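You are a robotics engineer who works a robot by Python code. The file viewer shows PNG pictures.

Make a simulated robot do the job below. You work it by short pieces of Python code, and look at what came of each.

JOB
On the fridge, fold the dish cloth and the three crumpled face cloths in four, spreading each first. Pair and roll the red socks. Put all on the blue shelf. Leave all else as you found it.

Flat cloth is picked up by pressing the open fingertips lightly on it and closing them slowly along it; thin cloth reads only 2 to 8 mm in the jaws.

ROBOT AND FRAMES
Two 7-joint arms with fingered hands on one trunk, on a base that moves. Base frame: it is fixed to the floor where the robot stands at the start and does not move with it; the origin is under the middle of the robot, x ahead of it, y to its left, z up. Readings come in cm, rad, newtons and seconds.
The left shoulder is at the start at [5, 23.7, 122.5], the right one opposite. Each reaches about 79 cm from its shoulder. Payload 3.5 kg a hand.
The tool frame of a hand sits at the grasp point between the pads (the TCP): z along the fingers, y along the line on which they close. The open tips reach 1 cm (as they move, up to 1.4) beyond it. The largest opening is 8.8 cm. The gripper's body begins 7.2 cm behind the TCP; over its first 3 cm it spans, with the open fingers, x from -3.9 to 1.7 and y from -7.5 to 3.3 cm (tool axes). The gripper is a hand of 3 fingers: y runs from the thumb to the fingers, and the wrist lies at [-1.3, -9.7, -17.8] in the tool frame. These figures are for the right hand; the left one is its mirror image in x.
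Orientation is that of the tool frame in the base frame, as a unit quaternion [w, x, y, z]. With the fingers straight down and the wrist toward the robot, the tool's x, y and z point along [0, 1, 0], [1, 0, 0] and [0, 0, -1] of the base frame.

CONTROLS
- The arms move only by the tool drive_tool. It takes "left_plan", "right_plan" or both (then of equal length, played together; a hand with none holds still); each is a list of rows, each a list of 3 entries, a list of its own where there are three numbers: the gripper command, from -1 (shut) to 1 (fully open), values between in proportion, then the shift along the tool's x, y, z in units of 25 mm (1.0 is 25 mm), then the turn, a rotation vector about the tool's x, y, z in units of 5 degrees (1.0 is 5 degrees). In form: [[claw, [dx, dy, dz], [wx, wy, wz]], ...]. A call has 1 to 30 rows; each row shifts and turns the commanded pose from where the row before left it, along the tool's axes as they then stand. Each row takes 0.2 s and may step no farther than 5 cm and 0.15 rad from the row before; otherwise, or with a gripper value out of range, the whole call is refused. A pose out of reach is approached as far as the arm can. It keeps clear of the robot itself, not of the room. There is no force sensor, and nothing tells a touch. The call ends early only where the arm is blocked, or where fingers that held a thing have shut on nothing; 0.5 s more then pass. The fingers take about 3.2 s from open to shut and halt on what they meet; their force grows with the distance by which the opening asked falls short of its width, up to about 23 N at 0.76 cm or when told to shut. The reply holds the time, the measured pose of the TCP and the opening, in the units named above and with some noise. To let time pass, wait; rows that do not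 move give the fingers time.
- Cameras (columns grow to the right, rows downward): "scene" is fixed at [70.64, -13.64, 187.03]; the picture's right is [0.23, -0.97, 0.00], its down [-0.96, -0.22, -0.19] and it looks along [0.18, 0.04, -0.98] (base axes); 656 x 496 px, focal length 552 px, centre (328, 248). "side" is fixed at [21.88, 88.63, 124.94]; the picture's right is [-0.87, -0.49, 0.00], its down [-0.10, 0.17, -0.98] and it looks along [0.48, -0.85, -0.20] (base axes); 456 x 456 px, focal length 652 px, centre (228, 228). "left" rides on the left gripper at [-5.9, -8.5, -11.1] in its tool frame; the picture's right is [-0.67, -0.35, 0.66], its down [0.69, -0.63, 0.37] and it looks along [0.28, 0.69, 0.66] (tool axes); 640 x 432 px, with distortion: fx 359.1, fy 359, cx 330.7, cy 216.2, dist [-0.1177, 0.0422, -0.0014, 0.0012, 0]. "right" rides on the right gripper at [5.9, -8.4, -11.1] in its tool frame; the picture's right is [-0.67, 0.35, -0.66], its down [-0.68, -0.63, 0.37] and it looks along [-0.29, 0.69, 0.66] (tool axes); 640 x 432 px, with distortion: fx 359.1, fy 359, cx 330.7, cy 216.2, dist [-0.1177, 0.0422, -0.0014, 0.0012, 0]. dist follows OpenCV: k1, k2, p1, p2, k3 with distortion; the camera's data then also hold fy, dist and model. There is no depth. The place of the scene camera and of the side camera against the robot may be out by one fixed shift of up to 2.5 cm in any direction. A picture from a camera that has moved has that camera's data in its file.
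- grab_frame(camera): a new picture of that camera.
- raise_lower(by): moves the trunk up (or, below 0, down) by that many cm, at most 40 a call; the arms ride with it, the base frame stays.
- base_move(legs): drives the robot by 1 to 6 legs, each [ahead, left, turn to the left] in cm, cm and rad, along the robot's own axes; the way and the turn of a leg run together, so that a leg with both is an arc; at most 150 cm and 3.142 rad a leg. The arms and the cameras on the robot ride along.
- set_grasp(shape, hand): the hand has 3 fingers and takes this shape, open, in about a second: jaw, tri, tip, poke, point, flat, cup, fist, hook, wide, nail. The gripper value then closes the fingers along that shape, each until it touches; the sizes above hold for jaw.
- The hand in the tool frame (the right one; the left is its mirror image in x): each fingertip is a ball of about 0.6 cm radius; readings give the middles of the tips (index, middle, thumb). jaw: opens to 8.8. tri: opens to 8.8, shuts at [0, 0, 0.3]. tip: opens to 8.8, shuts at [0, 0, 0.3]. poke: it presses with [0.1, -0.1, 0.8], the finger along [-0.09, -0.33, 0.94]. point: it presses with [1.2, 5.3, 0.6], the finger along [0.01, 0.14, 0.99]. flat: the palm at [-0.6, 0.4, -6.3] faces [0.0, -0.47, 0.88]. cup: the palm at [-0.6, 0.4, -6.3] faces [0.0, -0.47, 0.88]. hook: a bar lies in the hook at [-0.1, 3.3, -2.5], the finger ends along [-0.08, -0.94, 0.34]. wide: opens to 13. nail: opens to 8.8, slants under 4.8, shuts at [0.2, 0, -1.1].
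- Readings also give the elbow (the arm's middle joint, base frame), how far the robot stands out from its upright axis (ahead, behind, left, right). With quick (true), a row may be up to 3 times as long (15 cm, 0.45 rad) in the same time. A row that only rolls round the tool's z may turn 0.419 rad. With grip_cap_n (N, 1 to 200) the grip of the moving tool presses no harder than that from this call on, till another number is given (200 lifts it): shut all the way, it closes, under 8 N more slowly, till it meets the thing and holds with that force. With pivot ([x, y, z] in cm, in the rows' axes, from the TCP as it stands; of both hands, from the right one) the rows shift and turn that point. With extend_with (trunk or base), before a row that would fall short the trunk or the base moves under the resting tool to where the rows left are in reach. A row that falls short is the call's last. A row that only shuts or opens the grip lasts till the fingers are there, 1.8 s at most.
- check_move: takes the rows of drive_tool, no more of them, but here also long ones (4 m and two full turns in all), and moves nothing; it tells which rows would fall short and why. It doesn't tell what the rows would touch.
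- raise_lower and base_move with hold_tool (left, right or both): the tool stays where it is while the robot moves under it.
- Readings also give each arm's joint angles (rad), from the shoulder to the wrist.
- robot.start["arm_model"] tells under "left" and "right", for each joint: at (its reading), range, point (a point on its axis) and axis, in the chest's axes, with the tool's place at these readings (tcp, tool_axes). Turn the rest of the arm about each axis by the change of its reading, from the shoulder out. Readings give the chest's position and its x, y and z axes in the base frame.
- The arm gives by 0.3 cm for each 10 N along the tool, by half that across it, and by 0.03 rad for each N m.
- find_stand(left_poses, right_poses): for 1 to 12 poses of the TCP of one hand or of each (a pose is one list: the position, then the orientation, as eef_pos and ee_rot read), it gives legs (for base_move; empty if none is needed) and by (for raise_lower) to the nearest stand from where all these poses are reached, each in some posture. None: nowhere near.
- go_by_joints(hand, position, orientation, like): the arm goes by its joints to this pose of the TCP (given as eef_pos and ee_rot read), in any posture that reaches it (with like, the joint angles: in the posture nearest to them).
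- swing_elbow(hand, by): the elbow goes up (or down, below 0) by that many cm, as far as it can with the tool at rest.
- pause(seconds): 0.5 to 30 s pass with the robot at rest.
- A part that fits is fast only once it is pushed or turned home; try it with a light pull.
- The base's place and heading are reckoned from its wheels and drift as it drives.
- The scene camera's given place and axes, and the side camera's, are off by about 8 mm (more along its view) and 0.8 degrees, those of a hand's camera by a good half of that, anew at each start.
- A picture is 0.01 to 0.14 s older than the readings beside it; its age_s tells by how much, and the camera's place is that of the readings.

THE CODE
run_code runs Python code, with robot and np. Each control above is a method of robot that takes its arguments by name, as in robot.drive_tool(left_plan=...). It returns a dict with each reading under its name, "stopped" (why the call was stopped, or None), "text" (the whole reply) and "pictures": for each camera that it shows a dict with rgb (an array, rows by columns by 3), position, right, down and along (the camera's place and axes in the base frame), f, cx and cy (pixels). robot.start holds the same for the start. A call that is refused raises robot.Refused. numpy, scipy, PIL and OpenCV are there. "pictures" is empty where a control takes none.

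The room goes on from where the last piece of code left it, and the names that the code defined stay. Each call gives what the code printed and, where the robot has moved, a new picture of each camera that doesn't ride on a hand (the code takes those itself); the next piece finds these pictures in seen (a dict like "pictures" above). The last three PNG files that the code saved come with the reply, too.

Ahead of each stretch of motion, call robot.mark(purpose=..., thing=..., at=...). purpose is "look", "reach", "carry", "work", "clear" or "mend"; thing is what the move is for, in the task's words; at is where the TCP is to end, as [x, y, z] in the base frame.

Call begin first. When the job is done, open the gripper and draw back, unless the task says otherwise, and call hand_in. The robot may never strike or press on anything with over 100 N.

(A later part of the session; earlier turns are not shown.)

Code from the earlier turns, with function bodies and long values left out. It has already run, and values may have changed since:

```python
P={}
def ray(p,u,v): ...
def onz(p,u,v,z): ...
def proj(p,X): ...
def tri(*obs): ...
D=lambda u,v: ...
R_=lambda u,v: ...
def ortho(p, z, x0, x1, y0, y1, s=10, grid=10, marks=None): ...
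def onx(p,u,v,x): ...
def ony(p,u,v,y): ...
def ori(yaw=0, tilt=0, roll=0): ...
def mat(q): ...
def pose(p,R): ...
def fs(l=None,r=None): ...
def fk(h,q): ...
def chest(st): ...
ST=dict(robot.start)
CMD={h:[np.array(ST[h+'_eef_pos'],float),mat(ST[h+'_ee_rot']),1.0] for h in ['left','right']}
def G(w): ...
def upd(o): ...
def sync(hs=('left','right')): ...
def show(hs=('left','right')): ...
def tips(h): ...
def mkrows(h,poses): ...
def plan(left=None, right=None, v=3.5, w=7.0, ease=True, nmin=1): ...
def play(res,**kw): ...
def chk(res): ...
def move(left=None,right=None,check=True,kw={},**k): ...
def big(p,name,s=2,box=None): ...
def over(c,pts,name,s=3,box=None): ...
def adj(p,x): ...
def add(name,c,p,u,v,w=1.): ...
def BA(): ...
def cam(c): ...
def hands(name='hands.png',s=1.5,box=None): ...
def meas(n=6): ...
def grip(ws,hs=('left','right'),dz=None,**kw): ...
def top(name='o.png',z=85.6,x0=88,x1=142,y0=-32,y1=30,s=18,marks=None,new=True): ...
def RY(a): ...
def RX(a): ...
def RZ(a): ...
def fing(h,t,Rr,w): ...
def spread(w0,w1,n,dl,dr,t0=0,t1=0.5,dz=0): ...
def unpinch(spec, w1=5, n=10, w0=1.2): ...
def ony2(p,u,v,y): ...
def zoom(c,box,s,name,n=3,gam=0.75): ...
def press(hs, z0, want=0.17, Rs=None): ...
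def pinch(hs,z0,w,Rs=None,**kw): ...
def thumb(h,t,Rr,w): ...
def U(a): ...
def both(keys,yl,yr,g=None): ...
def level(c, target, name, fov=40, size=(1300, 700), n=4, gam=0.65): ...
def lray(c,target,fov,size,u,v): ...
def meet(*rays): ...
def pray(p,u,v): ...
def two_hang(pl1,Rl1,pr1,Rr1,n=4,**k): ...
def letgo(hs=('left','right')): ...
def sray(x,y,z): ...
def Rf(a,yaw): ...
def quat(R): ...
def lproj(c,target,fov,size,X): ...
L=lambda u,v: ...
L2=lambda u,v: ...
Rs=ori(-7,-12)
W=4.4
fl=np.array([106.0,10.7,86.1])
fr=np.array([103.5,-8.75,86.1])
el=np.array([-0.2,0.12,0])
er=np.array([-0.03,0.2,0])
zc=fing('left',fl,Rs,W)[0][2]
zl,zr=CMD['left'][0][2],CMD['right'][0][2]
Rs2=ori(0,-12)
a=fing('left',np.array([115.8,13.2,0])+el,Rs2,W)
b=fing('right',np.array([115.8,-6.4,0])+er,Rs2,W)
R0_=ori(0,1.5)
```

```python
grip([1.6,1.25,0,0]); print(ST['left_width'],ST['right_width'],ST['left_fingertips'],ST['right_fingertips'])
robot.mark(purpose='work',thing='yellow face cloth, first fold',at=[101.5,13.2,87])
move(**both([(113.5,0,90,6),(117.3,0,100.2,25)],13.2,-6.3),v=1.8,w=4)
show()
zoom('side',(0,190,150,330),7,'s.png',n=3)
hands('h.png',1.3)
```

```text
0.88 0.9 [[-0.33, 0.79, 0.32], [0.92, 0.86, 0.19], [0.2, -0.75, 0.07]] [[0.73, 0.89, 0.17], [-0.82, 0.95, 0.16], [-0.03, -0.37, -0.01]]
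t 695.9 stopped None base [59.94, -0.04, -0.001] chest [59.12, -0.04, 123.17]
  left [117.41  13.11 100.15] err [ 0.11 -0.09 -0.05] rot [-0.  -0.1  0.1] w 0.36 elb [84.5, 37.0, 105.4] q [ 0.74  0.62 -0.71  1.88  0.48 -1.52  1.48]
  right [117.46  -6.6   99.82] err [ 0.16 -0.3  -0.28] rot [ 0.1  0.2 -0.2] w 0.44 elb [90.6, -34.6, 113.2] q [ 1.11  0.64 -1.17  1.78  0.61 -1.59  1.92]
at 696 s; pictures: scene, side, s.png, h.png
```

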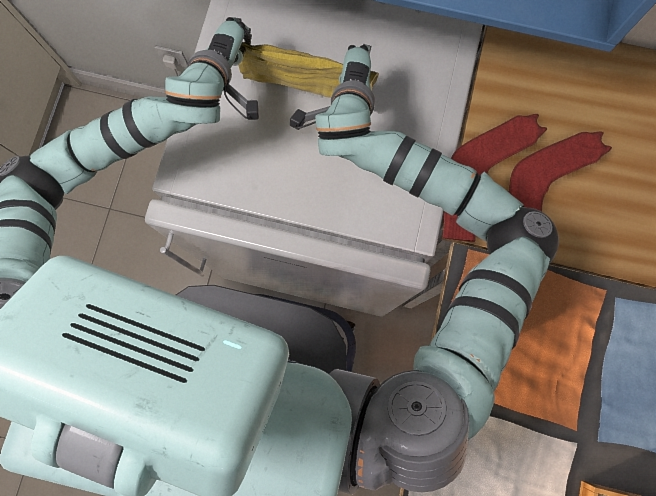

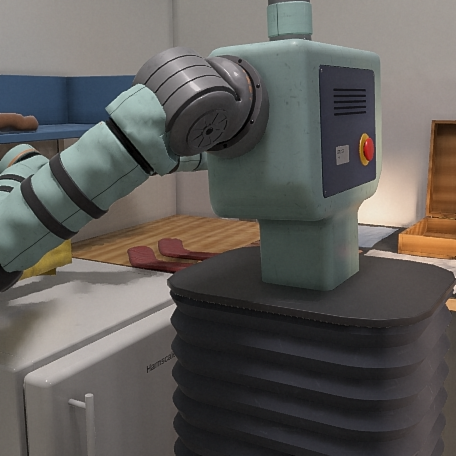

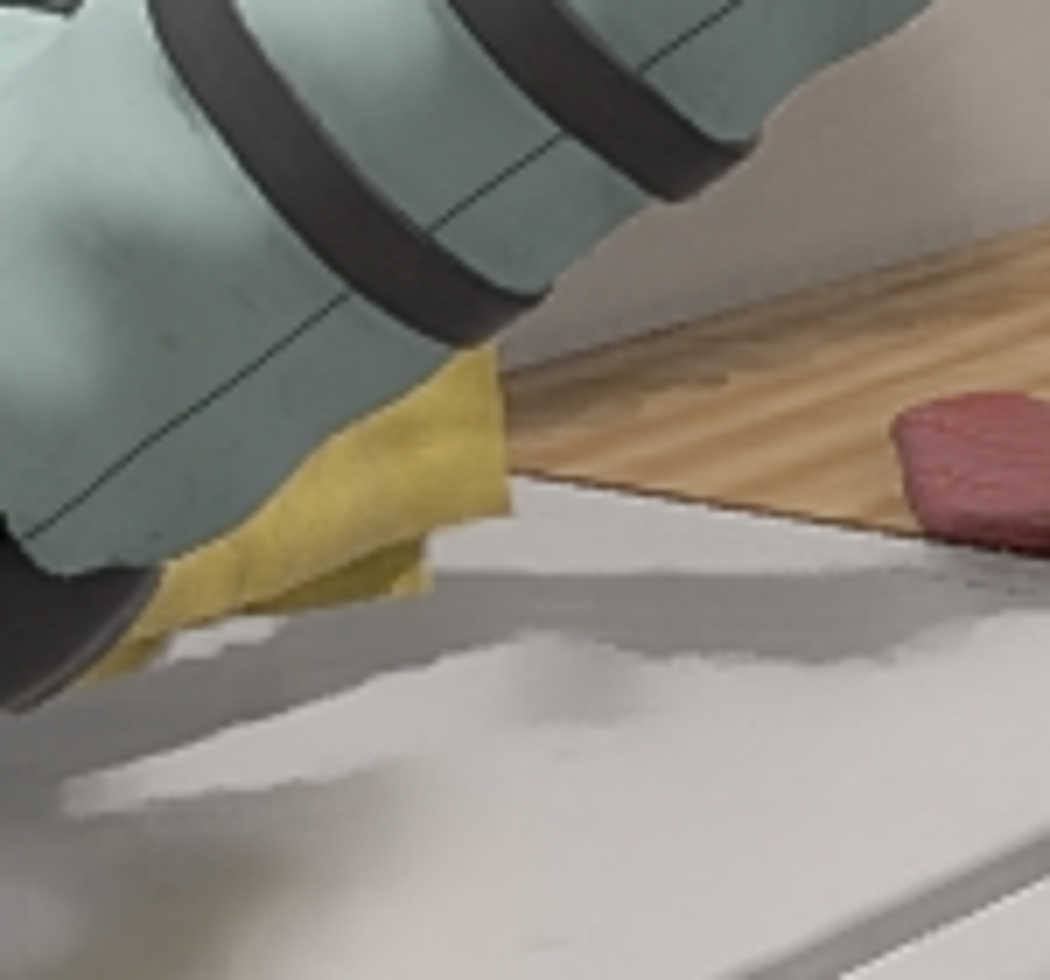

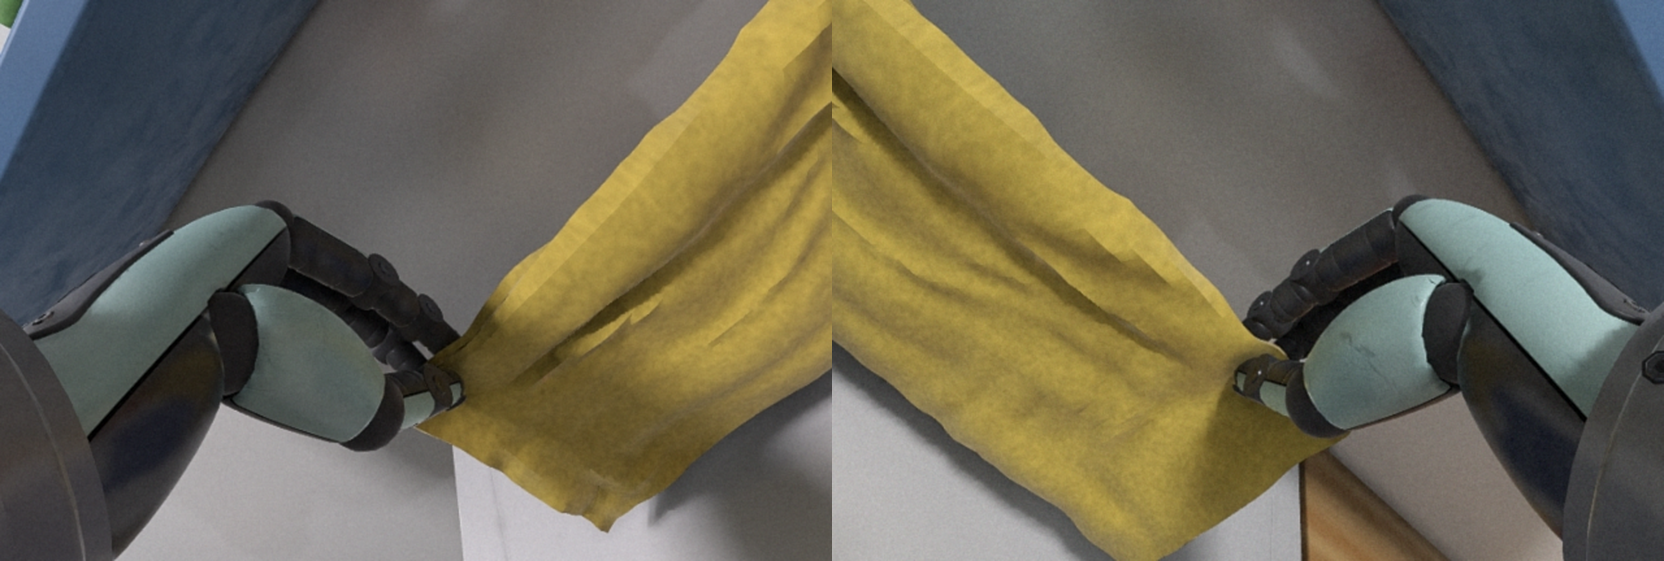

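```python
robot.mark(purpose='work',thing='yellow face cloth, first fold',at=[100,28.4,87.1])
keys=[(117.5,8,100,25),(117.3,14.3,98.6,25),(116.6,15.2,96.6,26),(114,15.2,95.2,27),(110.5,15.2,94.1,28),(106.5,15.2,92.4,30),(102.8,15.2,89.7,31),(100.8,15.2,87.8,32),(100,15.2,87.1,32)]
move(**both(keys,13.2,-6.3),v=1.8,w=4)
show()
top('t.png',85.6,88,128,-4,40,20)
hands('h.png',1.3)
```

```text
t 701.9 stopped None base [59.93, -0.04, -0.001] chest [58.88, 0.12, 123.3]
  left [100.23  28.2   86.86] err [ 0.23 -0.2  -0.24] rot [-0.1  0.1 -0. ] w 0.28 elb [60.7, 46.9, 103.6] q [-0.13  0.91 -0.55  2.14 -0.34 -0.87  1.62]
  right [100.2    8.62  86.7 ] err [ 0.2  -0.28 -0.3 ] rot [-0.2  0.1 -0.2] w 0.44 elb [83.8, -21.1, 100.9] q [ 0.81  0.09 -1.49  1.6   0.2  -2.04  2.35]
at 702 s; pictures: scene, side, t.png, h.png
```

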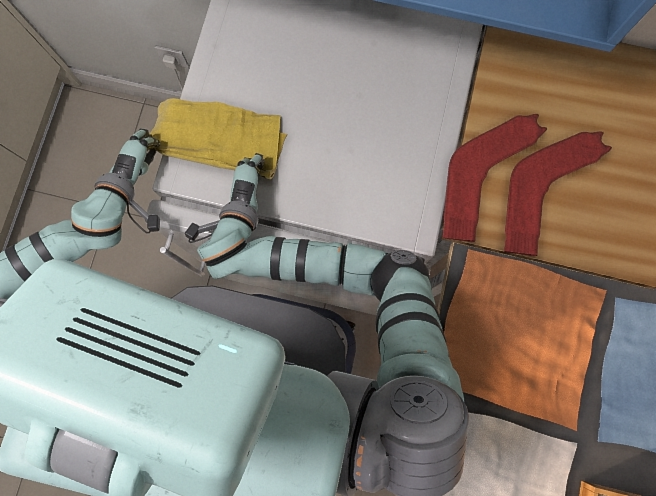

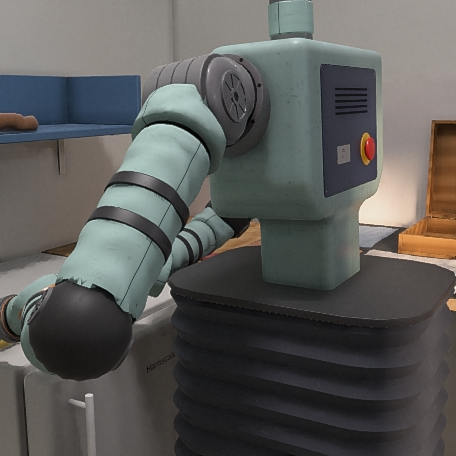

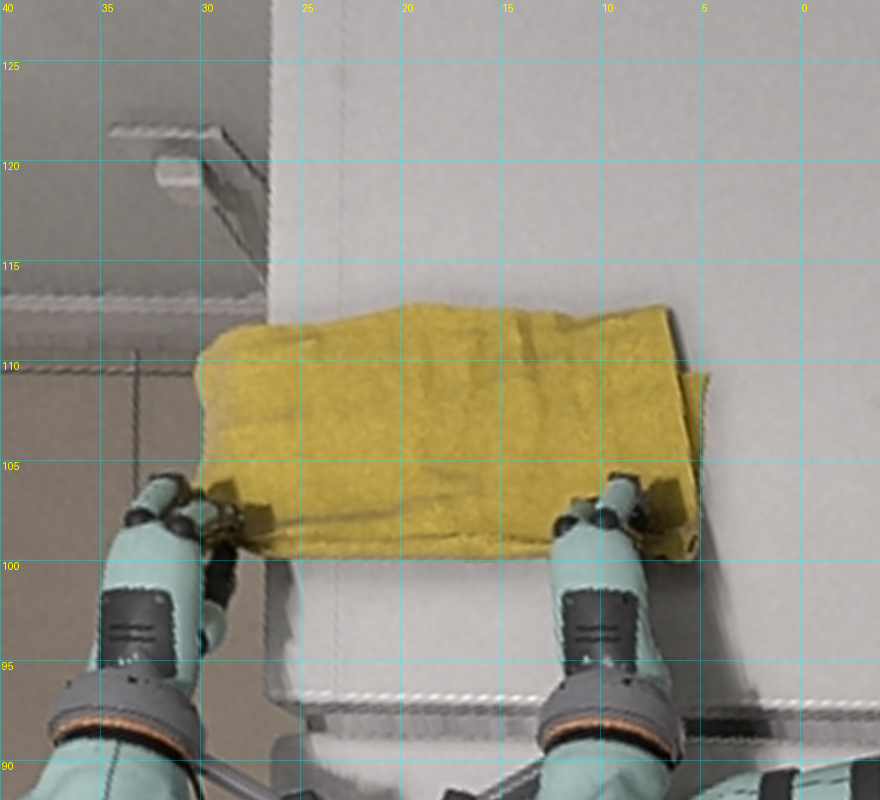

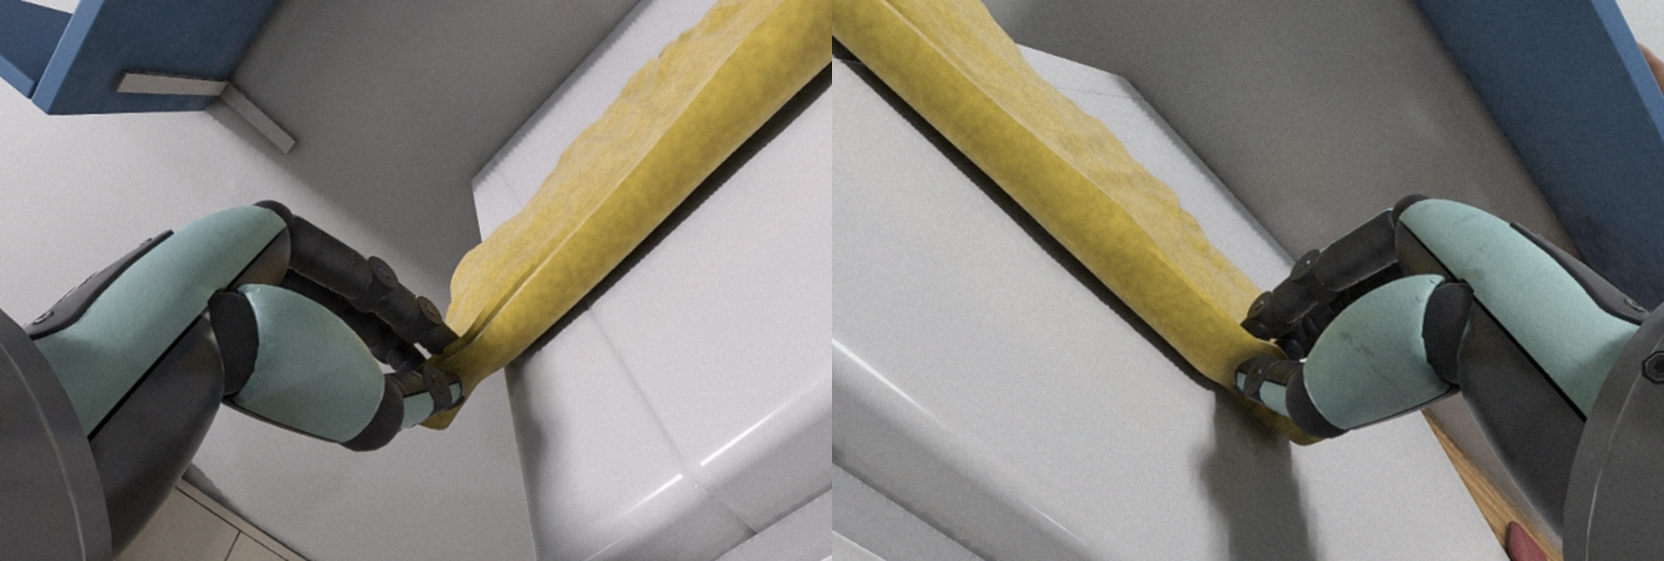

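```python
print(tips('right'))
f0=CMD['right'][0]+CMD['right'][1]@np.array([-0.2,0.85,0.32]); print(f0)
ks=[fing('right',f0+d,ori(0,t),w) for d,t,w in [((0,0,0.1),26,0.45),((0,0,0.1),20,1.3),((0,0,0.05),15,1.9),((-0.1,0,0),10,2.3),((-0.3,0,-0.1),7,2.3),((-0.9,0,-0.1),5,2.3),((-1.6,0,-0.15),5,2.3),((-2.3,0,-0.25),5,2.3),((-2.8,0,-0.35),5,2.3)]]
ks[0]=(ks[0][0],ks[0][1],-1)
if chk({'right':ks}): play({'right':ks})
show(['right']); print(tips('right'))
top('t.png',85.6,88,128,-4,40,20)
level('right',(101,8,86),'r.png',fov=60,size=(1100,700),n=3)
```

```text
[[100.94   9.15  86.83]
 [101.12   7.67  86.92]
 [ 99.97   8.33  86.51]]
[100.89   8.7   87.18]
t 704.0 stopped None base [59.94, -0.04, -0.001] chest [58.88, 0.11, 123.26]
  right [96.52  8.65 86.68] err [ 0.22 -0.25 -0.31] rot [-0.2 -0.1 -0.3] w 2.16 elb [82.9, -21.1, 100.1] q [ 0.74  0.07 -1.23  1.72  0.66 -2.12  2.15]
[[98.33  9.17 86.45]
 [98.2   7.74 86.5 ]
 [94.72  8.63 86.22]]
at 704 s; pictures: scene, side, t.png, r.png
```

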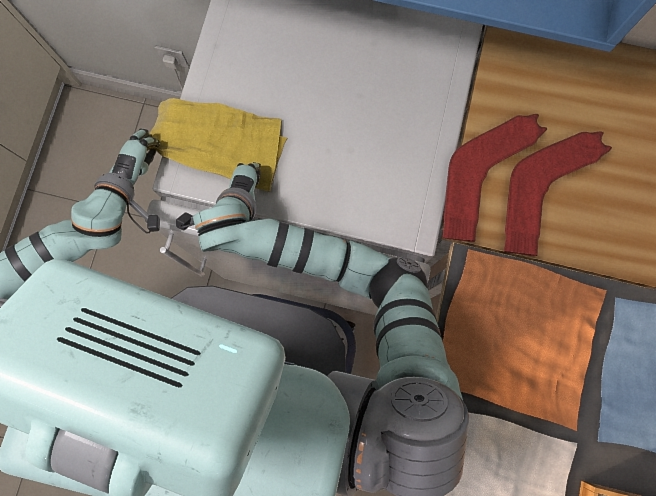

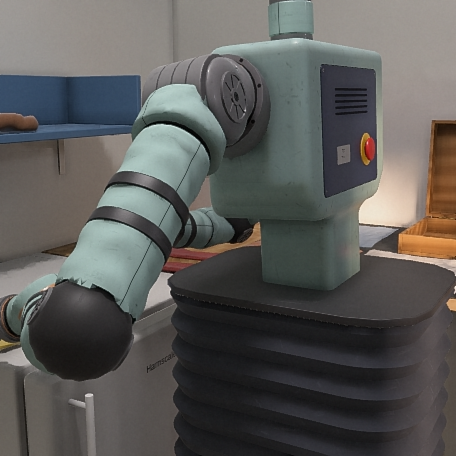

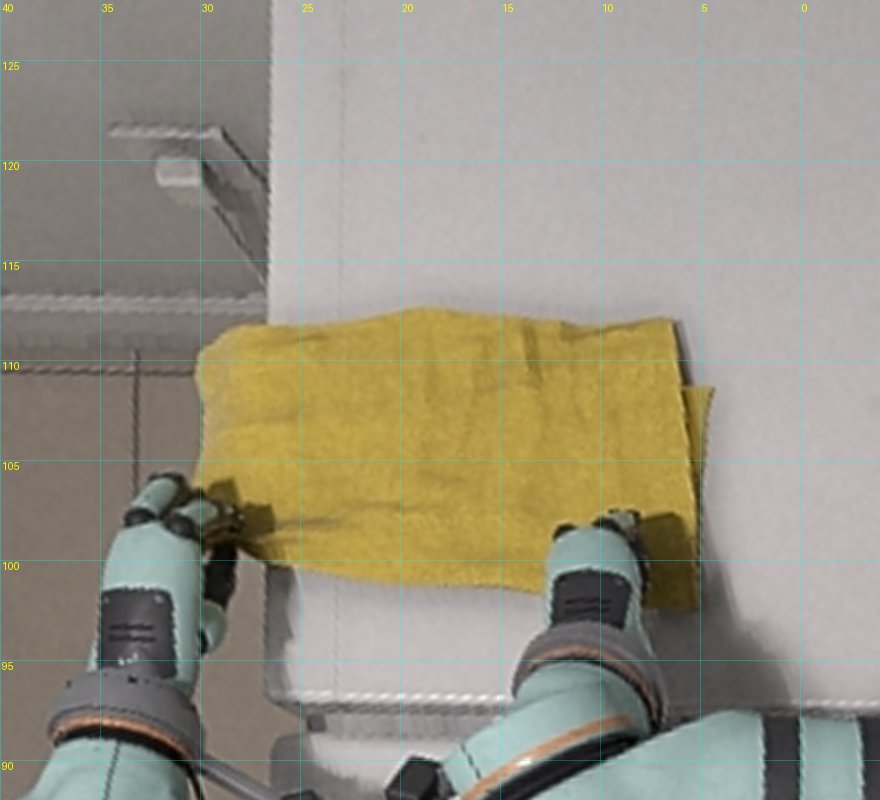

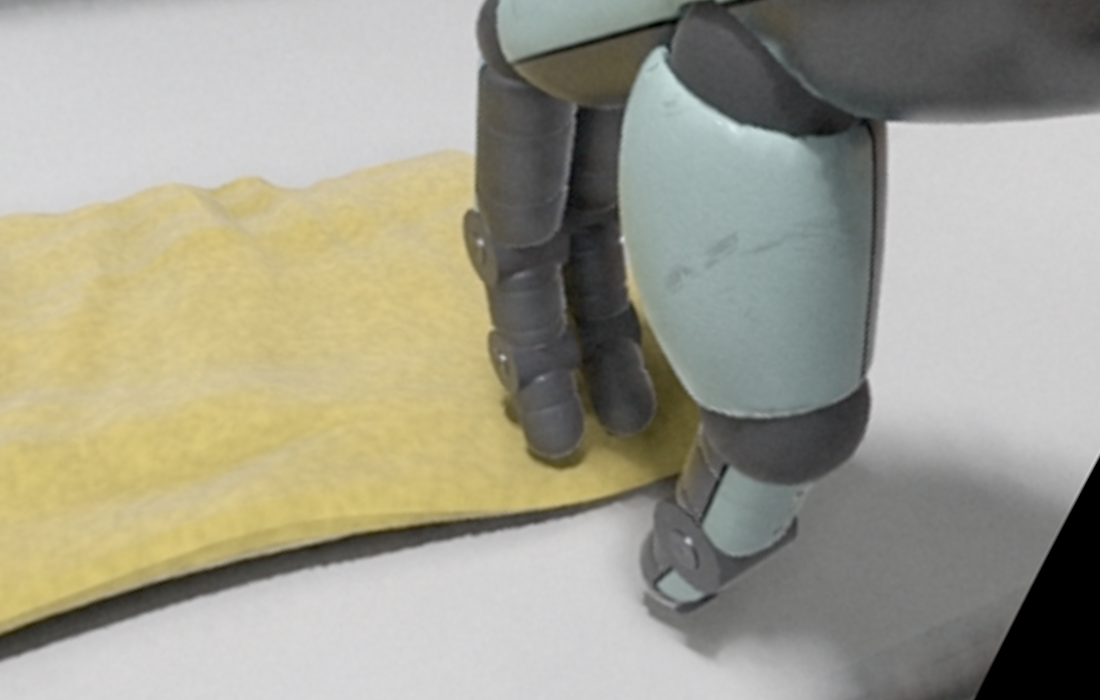

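```python
pl,Rl,gl=CMD['left']; pr,Rr,gr=CMD['right']
move(left=[(pl+[-0.3,0,0],Rl),(pl+[-2.6,0,-0.1],Rl)],right=[(pr+[-0.1,0,-0.1],ori(0,0)),(pr+[-2.0,0,-0.1],ori(0,0))],v=0.9,w=3)
robot.mark(purpose='clear',thing='yellow face cloth',at=[94,30,90])
pl,Rl,gl=CMD['left']; pr,Rr,gr=CMD['right']
res={'left':[(pl+[-0.1,0,0.1],Rl,G(1.6)),(pl+[-0.3,0,0.2],Rl,G(2.4)),(pl+[-1.0,0.3,0.4],Rl,G(2.6)),(pl+[-2.2,0.8,0.7],ori(0,30),G(2.6)),(pl+[-3.2,1.8,1.5],ori(-3,26),G(2.6)),(pl+[-3.6,3.5,2.8],ori(-8,22),G(2.6))],
     'right':[(pr+[0,0,0.0],Rr,gr),(pr+[0,0,0.1],Rr,gr),(pr+[0,0,0.6],Rr,gr),(pr+[0,-0.3,1.6],Rr,gr),(pr+[0.3,-1.2,3.0],Rr,gr),(pr+[0.8,-2.6,4.5],Rr,gr)]}
if chk(res): play(res)
robot.mark(purpose='reach',thing='yellow face cloth, second fold',at=[102,37,87])
move(left=[((97,37,90),ori(-40,30)),((101,38,88),ori(-78,50))],right=[((98,-4,94),ori(0,2)),((101,-14,96),ori(0,3))],v=2.5)
o=robot.set_grasp(shape='tip',hand='left'); upd(o); CMD['left'][2]=1.0
show(); print(ST['left_fingertips'],ST['left_shape'])
level('left',(102,28,85),'l.png',fov=75,size=(1300,900))
top('t.png',85.6,88,124,0,48,20)
big(P['left'],'h.png',2)
```

```text
t 711.3 stopped None base [59.94, -0.04, -0.001] chest [58.98, 0.06, 123.26]
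  left [101.25  37.89  87.73] err [ 0.25 -0.11 -0.27] rot [-0.3 -0.2  0.1] w 8.62 elb [76.6, 45.8, 106.9] q [ 0.48  0.93 -0.63  0.65 -1.1   2.09  0.32]
  right [101.09 -14.26  95.69] err [ 0.09 -0.26 -0.31] rot [-0.2  0.1 -0.4] w 2.2 elb [79.7, -40.5, 103.7] q [ 0.57  0.71 -0.73  2.29  1.   -2.08  1.8 ]
[[-0.1, 4.92, 0.19], [0.76, -0.38, -3.58], [-0.04, -5.04, 0.11]] tip
at 711 s; pictures: scene, side, l.png, t.png, h.png
```

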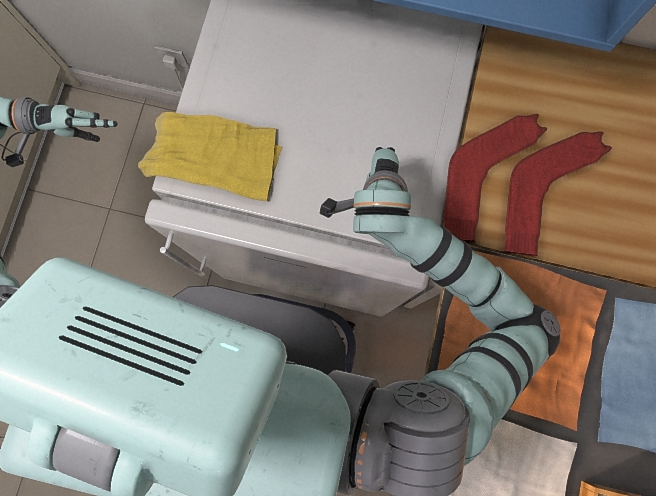

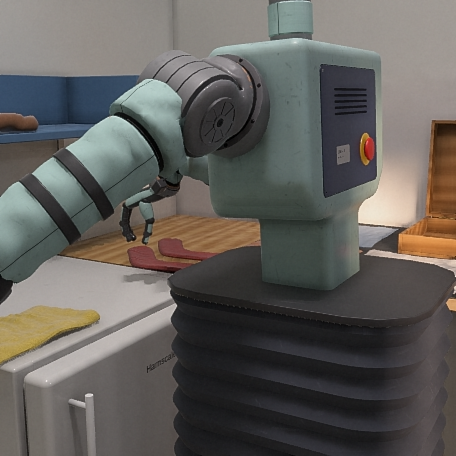

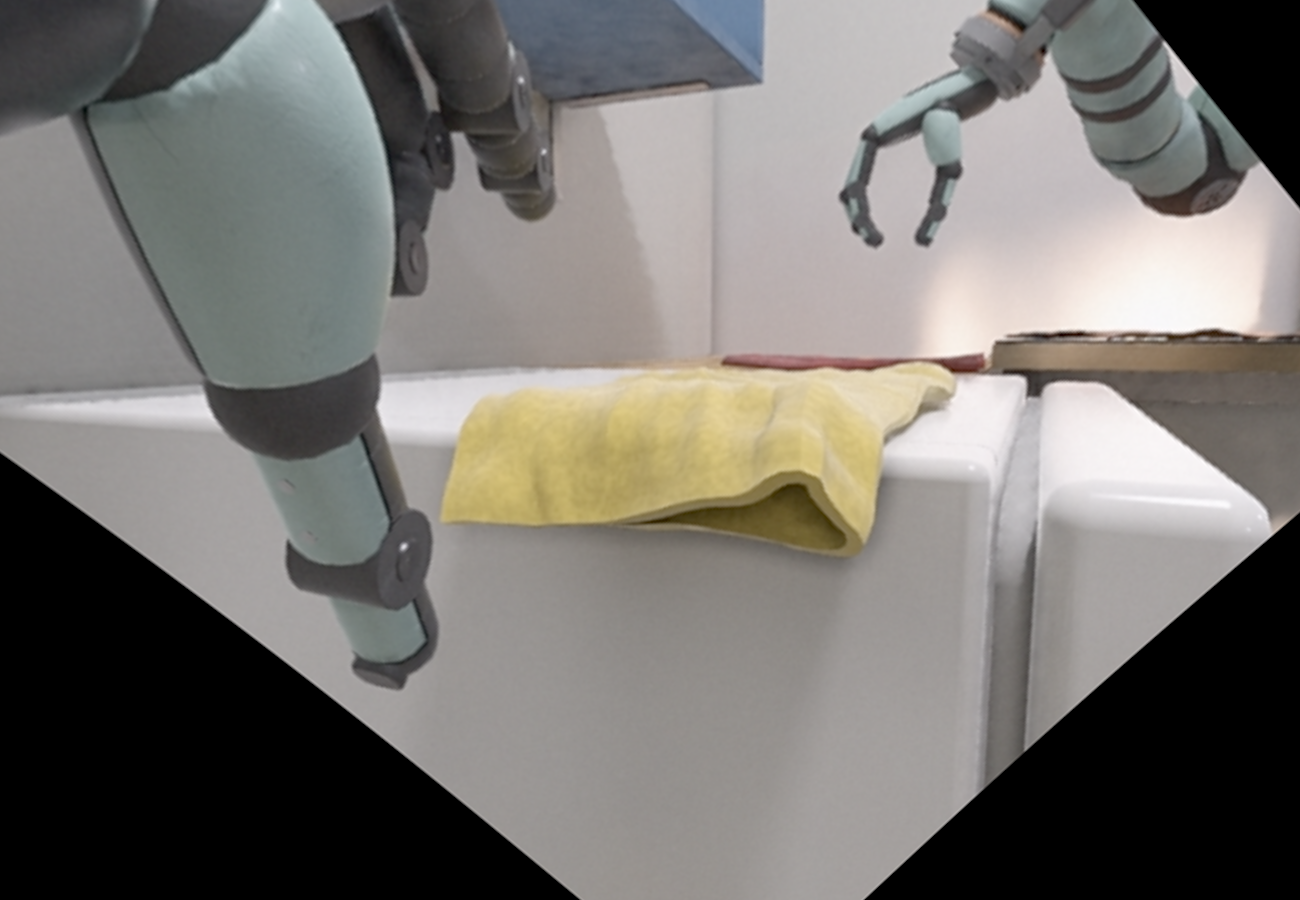

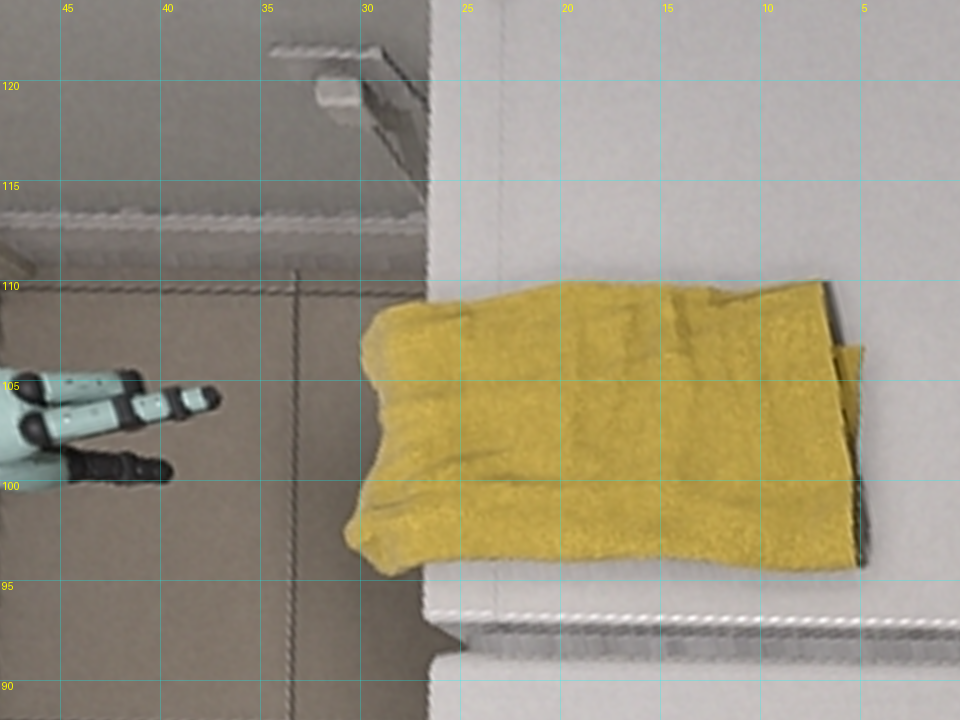

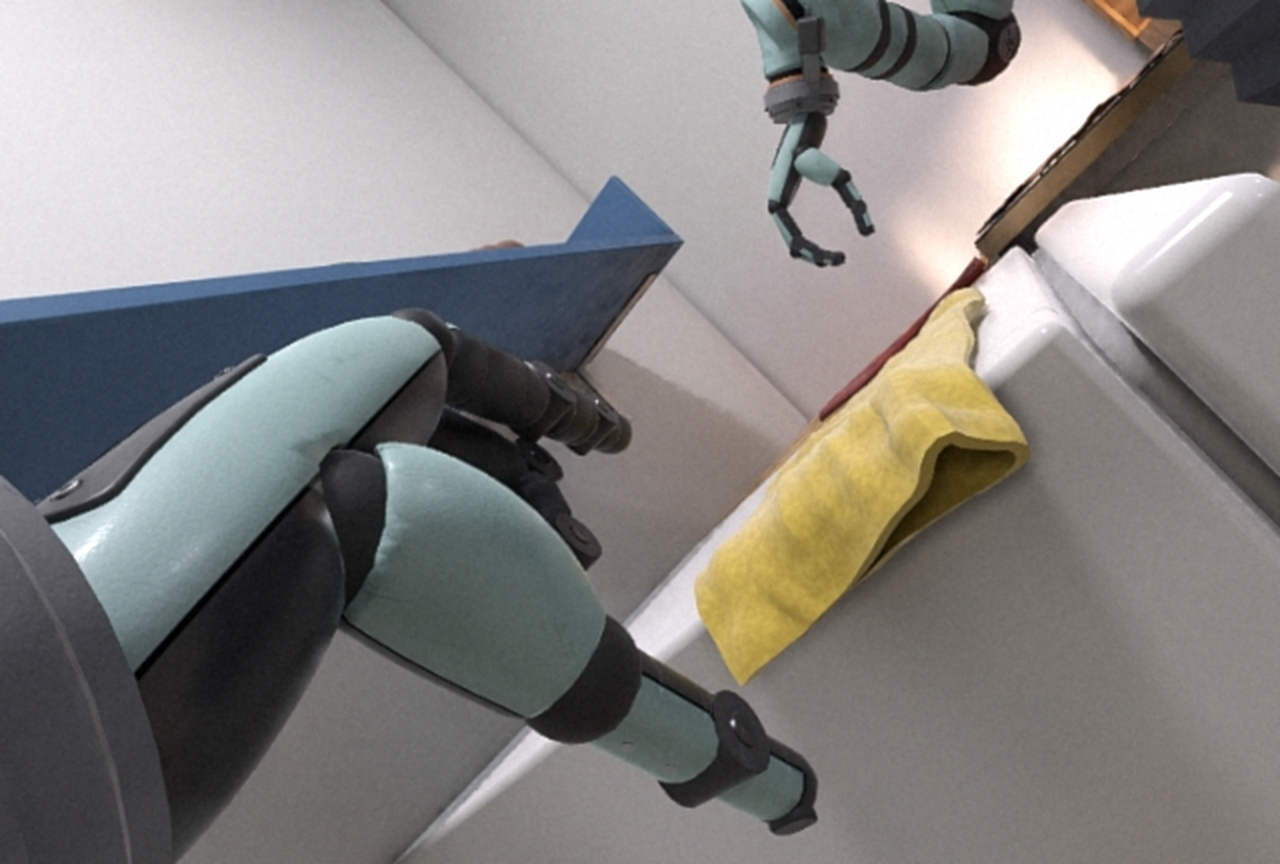

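```python
def RF(t,yaw=-80): return RX(-(t-55))@ori(yaw,55)
print(RF(-60)[:,2],RF(0)[:,2])
Rc=RF(55)
arc=[(28.4,86.3,55),(27.2,90,40),(23.7,92.9,16),(18.7,94,-10),(13.7,93,-33),(10.3,90.9,-48),(8.6,88.8,-58)]
ks=[thumb('left',(101.5,33,81.7),Rc,6),thumb('left',(101.8,28.5,81.9),Rc,6)]+[((101.9,y,z),RF(t)) for y,z,t in arc]
res=plan(ks); N=len(res['left']); print(N, chk(res))
```

```text
[ 0.14  0.86 -0.49] [ 0.14  0.01 -0.99]
22 True
at 711 s; pictures: scene, side
```

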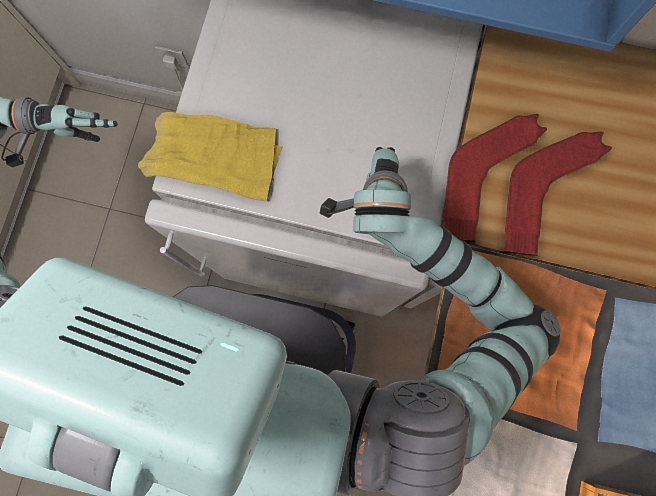

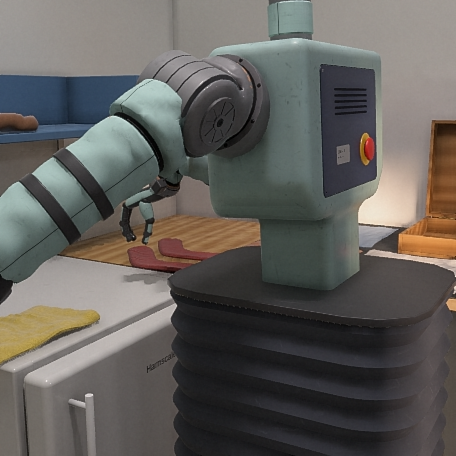

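```python
move(left=[thumb('left',(101.2,33.5,81.8),Rc,6.5),thumb('left',(101.6,28.5,81.9),Rc,6.5)],right=[((102.5,-20,97),ori(0,3)),((104,-25,97.5),ori(0,3))],v=1.8)
ws=[6.3,5.9,5.4,4.8,4.2,3.6,3.0,2.4,1.8,1.3]
zs=np.interp(range(10),[0,4,9],[82.5,84.6,85.2])
res={'left':[thumb('left',(101.6,28.6,z),Rc,w) for z,w in zip(zs,ws)]}
p,Rr,_=thumb('left',(101.6,28.6,85.2),Rc,0.6)
res['left']+=[(p,Rr,-1),(p,Rr,-1)]
play(res); show(['left']); print(tips('left'),ST['left_fingertips'])
level('left',(101.5,28,85.5),'l.png',fov=75,size=(1300,900))
top('t.png',85.6,88,124,0,48,20)
```

```text
t 716.8 stopped None base [59.94, -0.04, -0.001] chest [58.95, -0.03, 123.26]
  left [101.97  27.98  85.87] err [ 0.3  -0.22 -0.17] rot [ 0.  -0.4  0.2] w 0.0 elb [75.6, 43.5, 103.6] q [ 0.41  0.81 -0.58  0.88 -1.01  1.82  0.47]
[[102.09  27.15  86.25]
 [102.08  31.49  87.84]
 [101.94  28.17  84.95]] [[-0.03, 0.79, 0.47], [0.74, -0.36, -3.94], [0.0, -0.86, 0.37]]
at 717 s; pictures: scene, side, l.png, t.png
```

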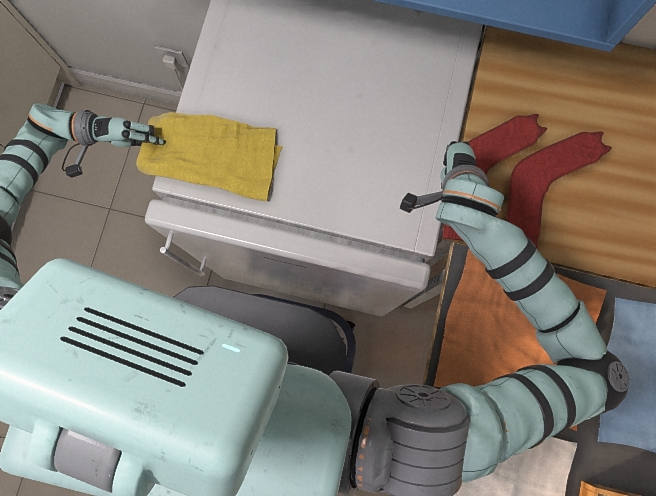

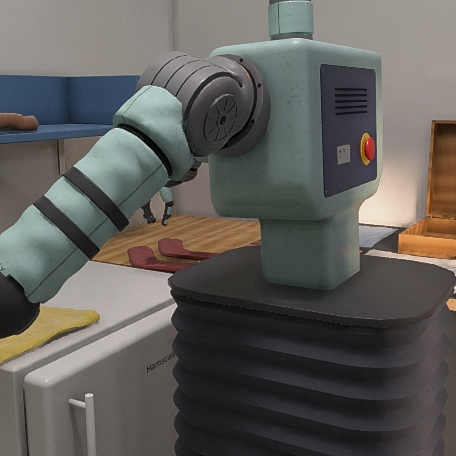

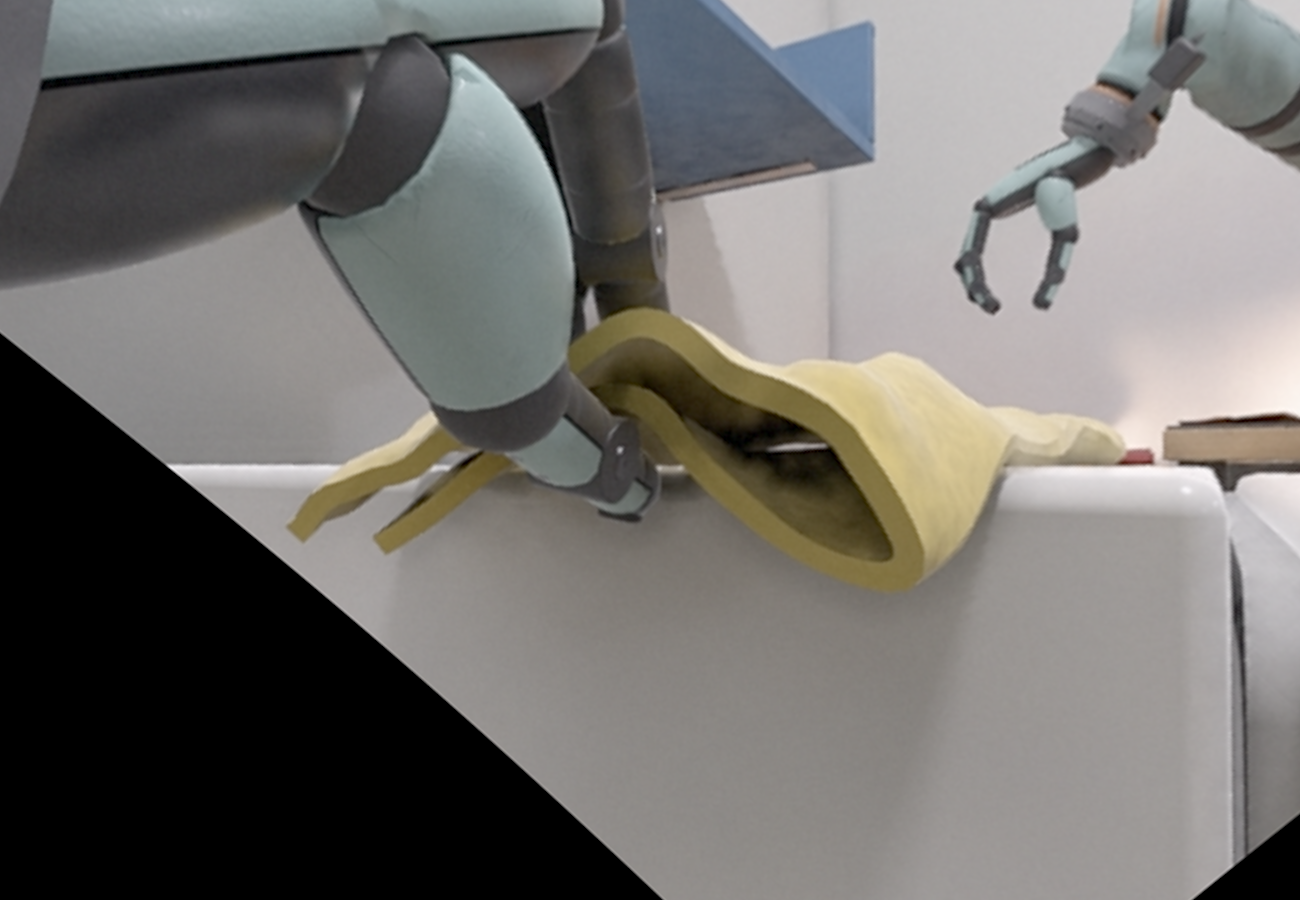

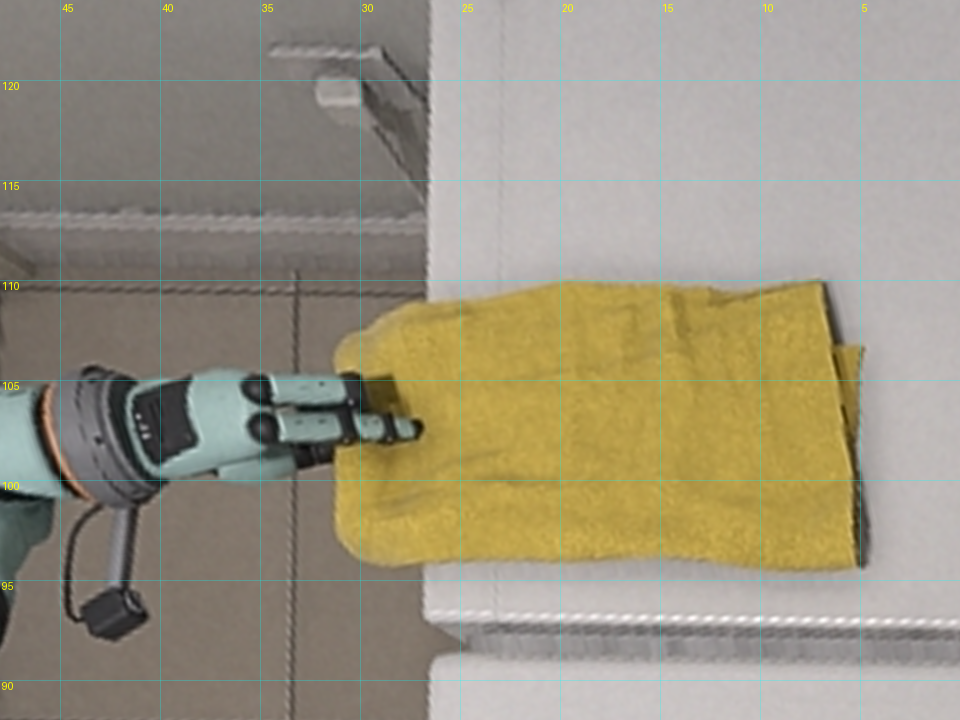

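```python
robot.mark(purpose='work',thing='yellow face cloth, second fold',at=[101.7,9.6,89])
arc=[(27.0,89.3,42),(23.8,92.2,18),(19,93.3,-8),(14.6,92.6,-30)]
move(left=[((101.7,y,z),RF(t)) for y,z,t in arc],v=1.5,w=5)
show(['left'])
zoom('side',(0,220,140,380),6,'s.png',n=3)
top('t.png',85.6,88,124,-4,36,22)
level('left',(101.5,14,88),'l.png',fov=80,size=(1200,900))
```

```text
t 721.7 stopped None base [59.94, -0.04, -0.001] chest [59.02, -0.12, 123.29]
  left [101.93  14.36  92.39] err [ 0.23 -0.24 -0.21] rot [-0.6 -0.2  0.2] w 0.0 elb [88.7, 40.5, 116.9] q [ 1.13  0.89 -1.25  1.95 -2.44  1.52  2.45]
at 722 s; pictures: scene, side, s.png, t.png, l.png
```

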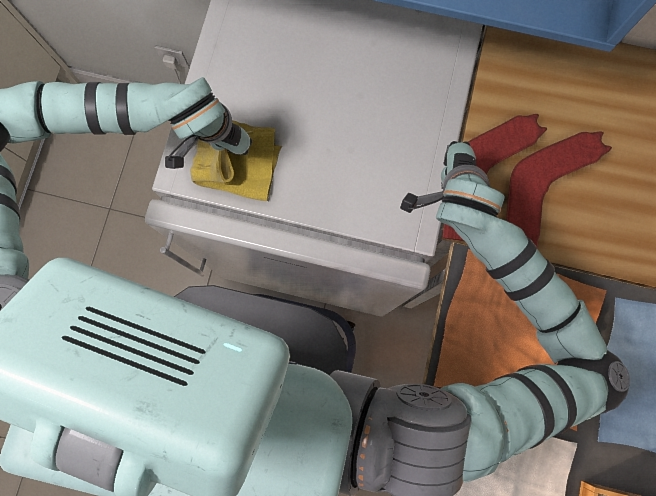

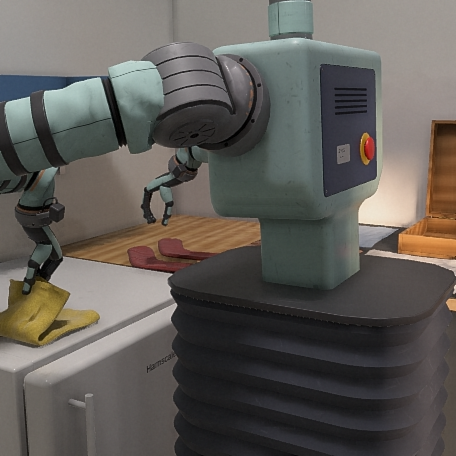

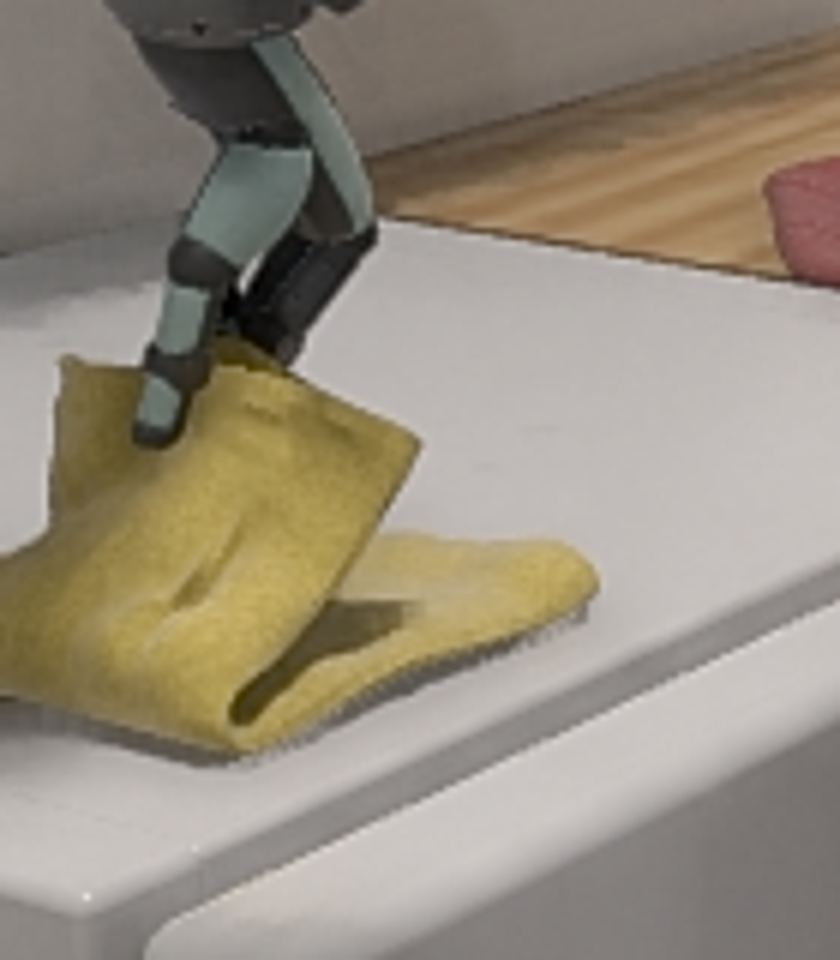

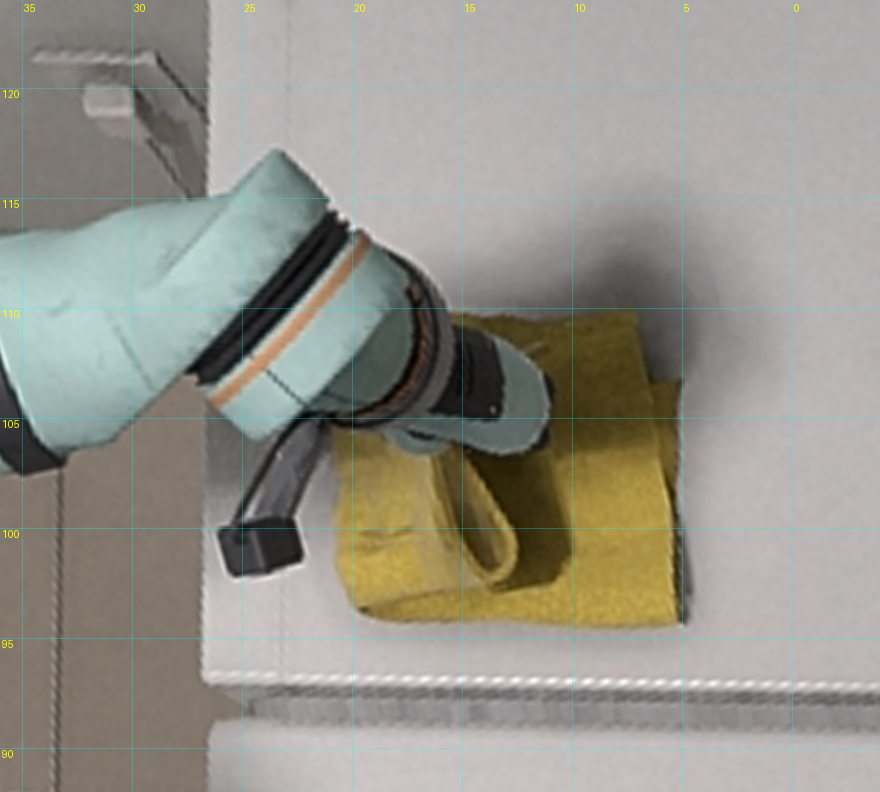

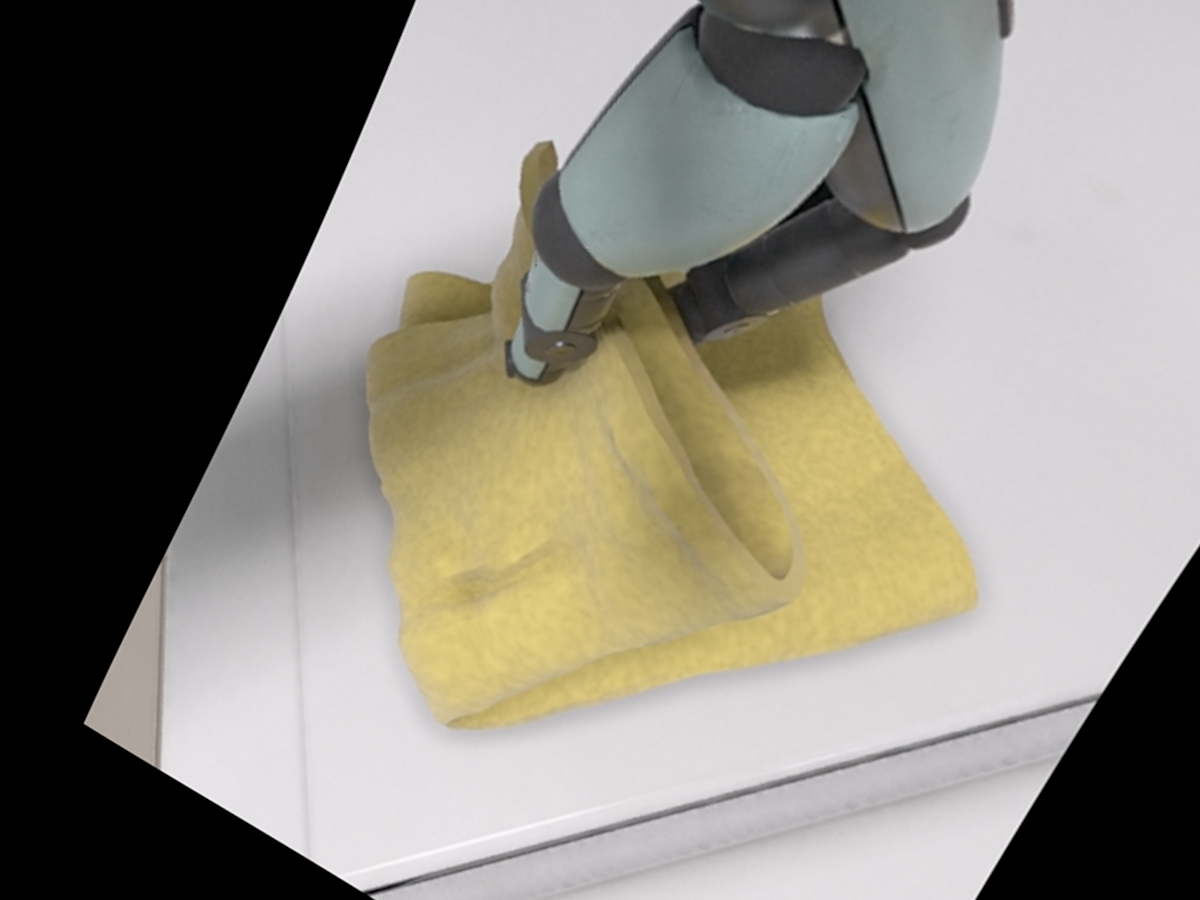

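```python
arc=[(11.6,90.9,-46),(9.8,88.9,-58)]
move(left=[((101.7,y,z),RF(t)) for y,z,t in arc],v=1.3,w=4.5)
show(['left']); print(tips('left'))
zoom('side',(0,220,140,380),6,'s.png',n=3)
top('t.png',85.6,88,124,-4,36,22)
level('left',(101.5,10,87),'l.png',fov=85,size=(1200,900))
```

```text
t 723.8 stopped None base [59.94, -0.04, -0.001] chest [59.03, -0.18, 123.29]
  left [101.95   9.55  88.75] err [ 0.25 -0.25 -0.15] rot [-0.5 -0.3  0.3] w 0.0 elb [94.1, 26.0, 117.3] q [ 1.37  0.42 -1.6   1.57 -2.61  1.88  2.46]
[[101.94   9.69  88.19]
 [101.91   5.47  91.64]
 [101.79  10.46  89.33]]
at 724 s; pictures: scene, side, s.png, t.png, l.png
```

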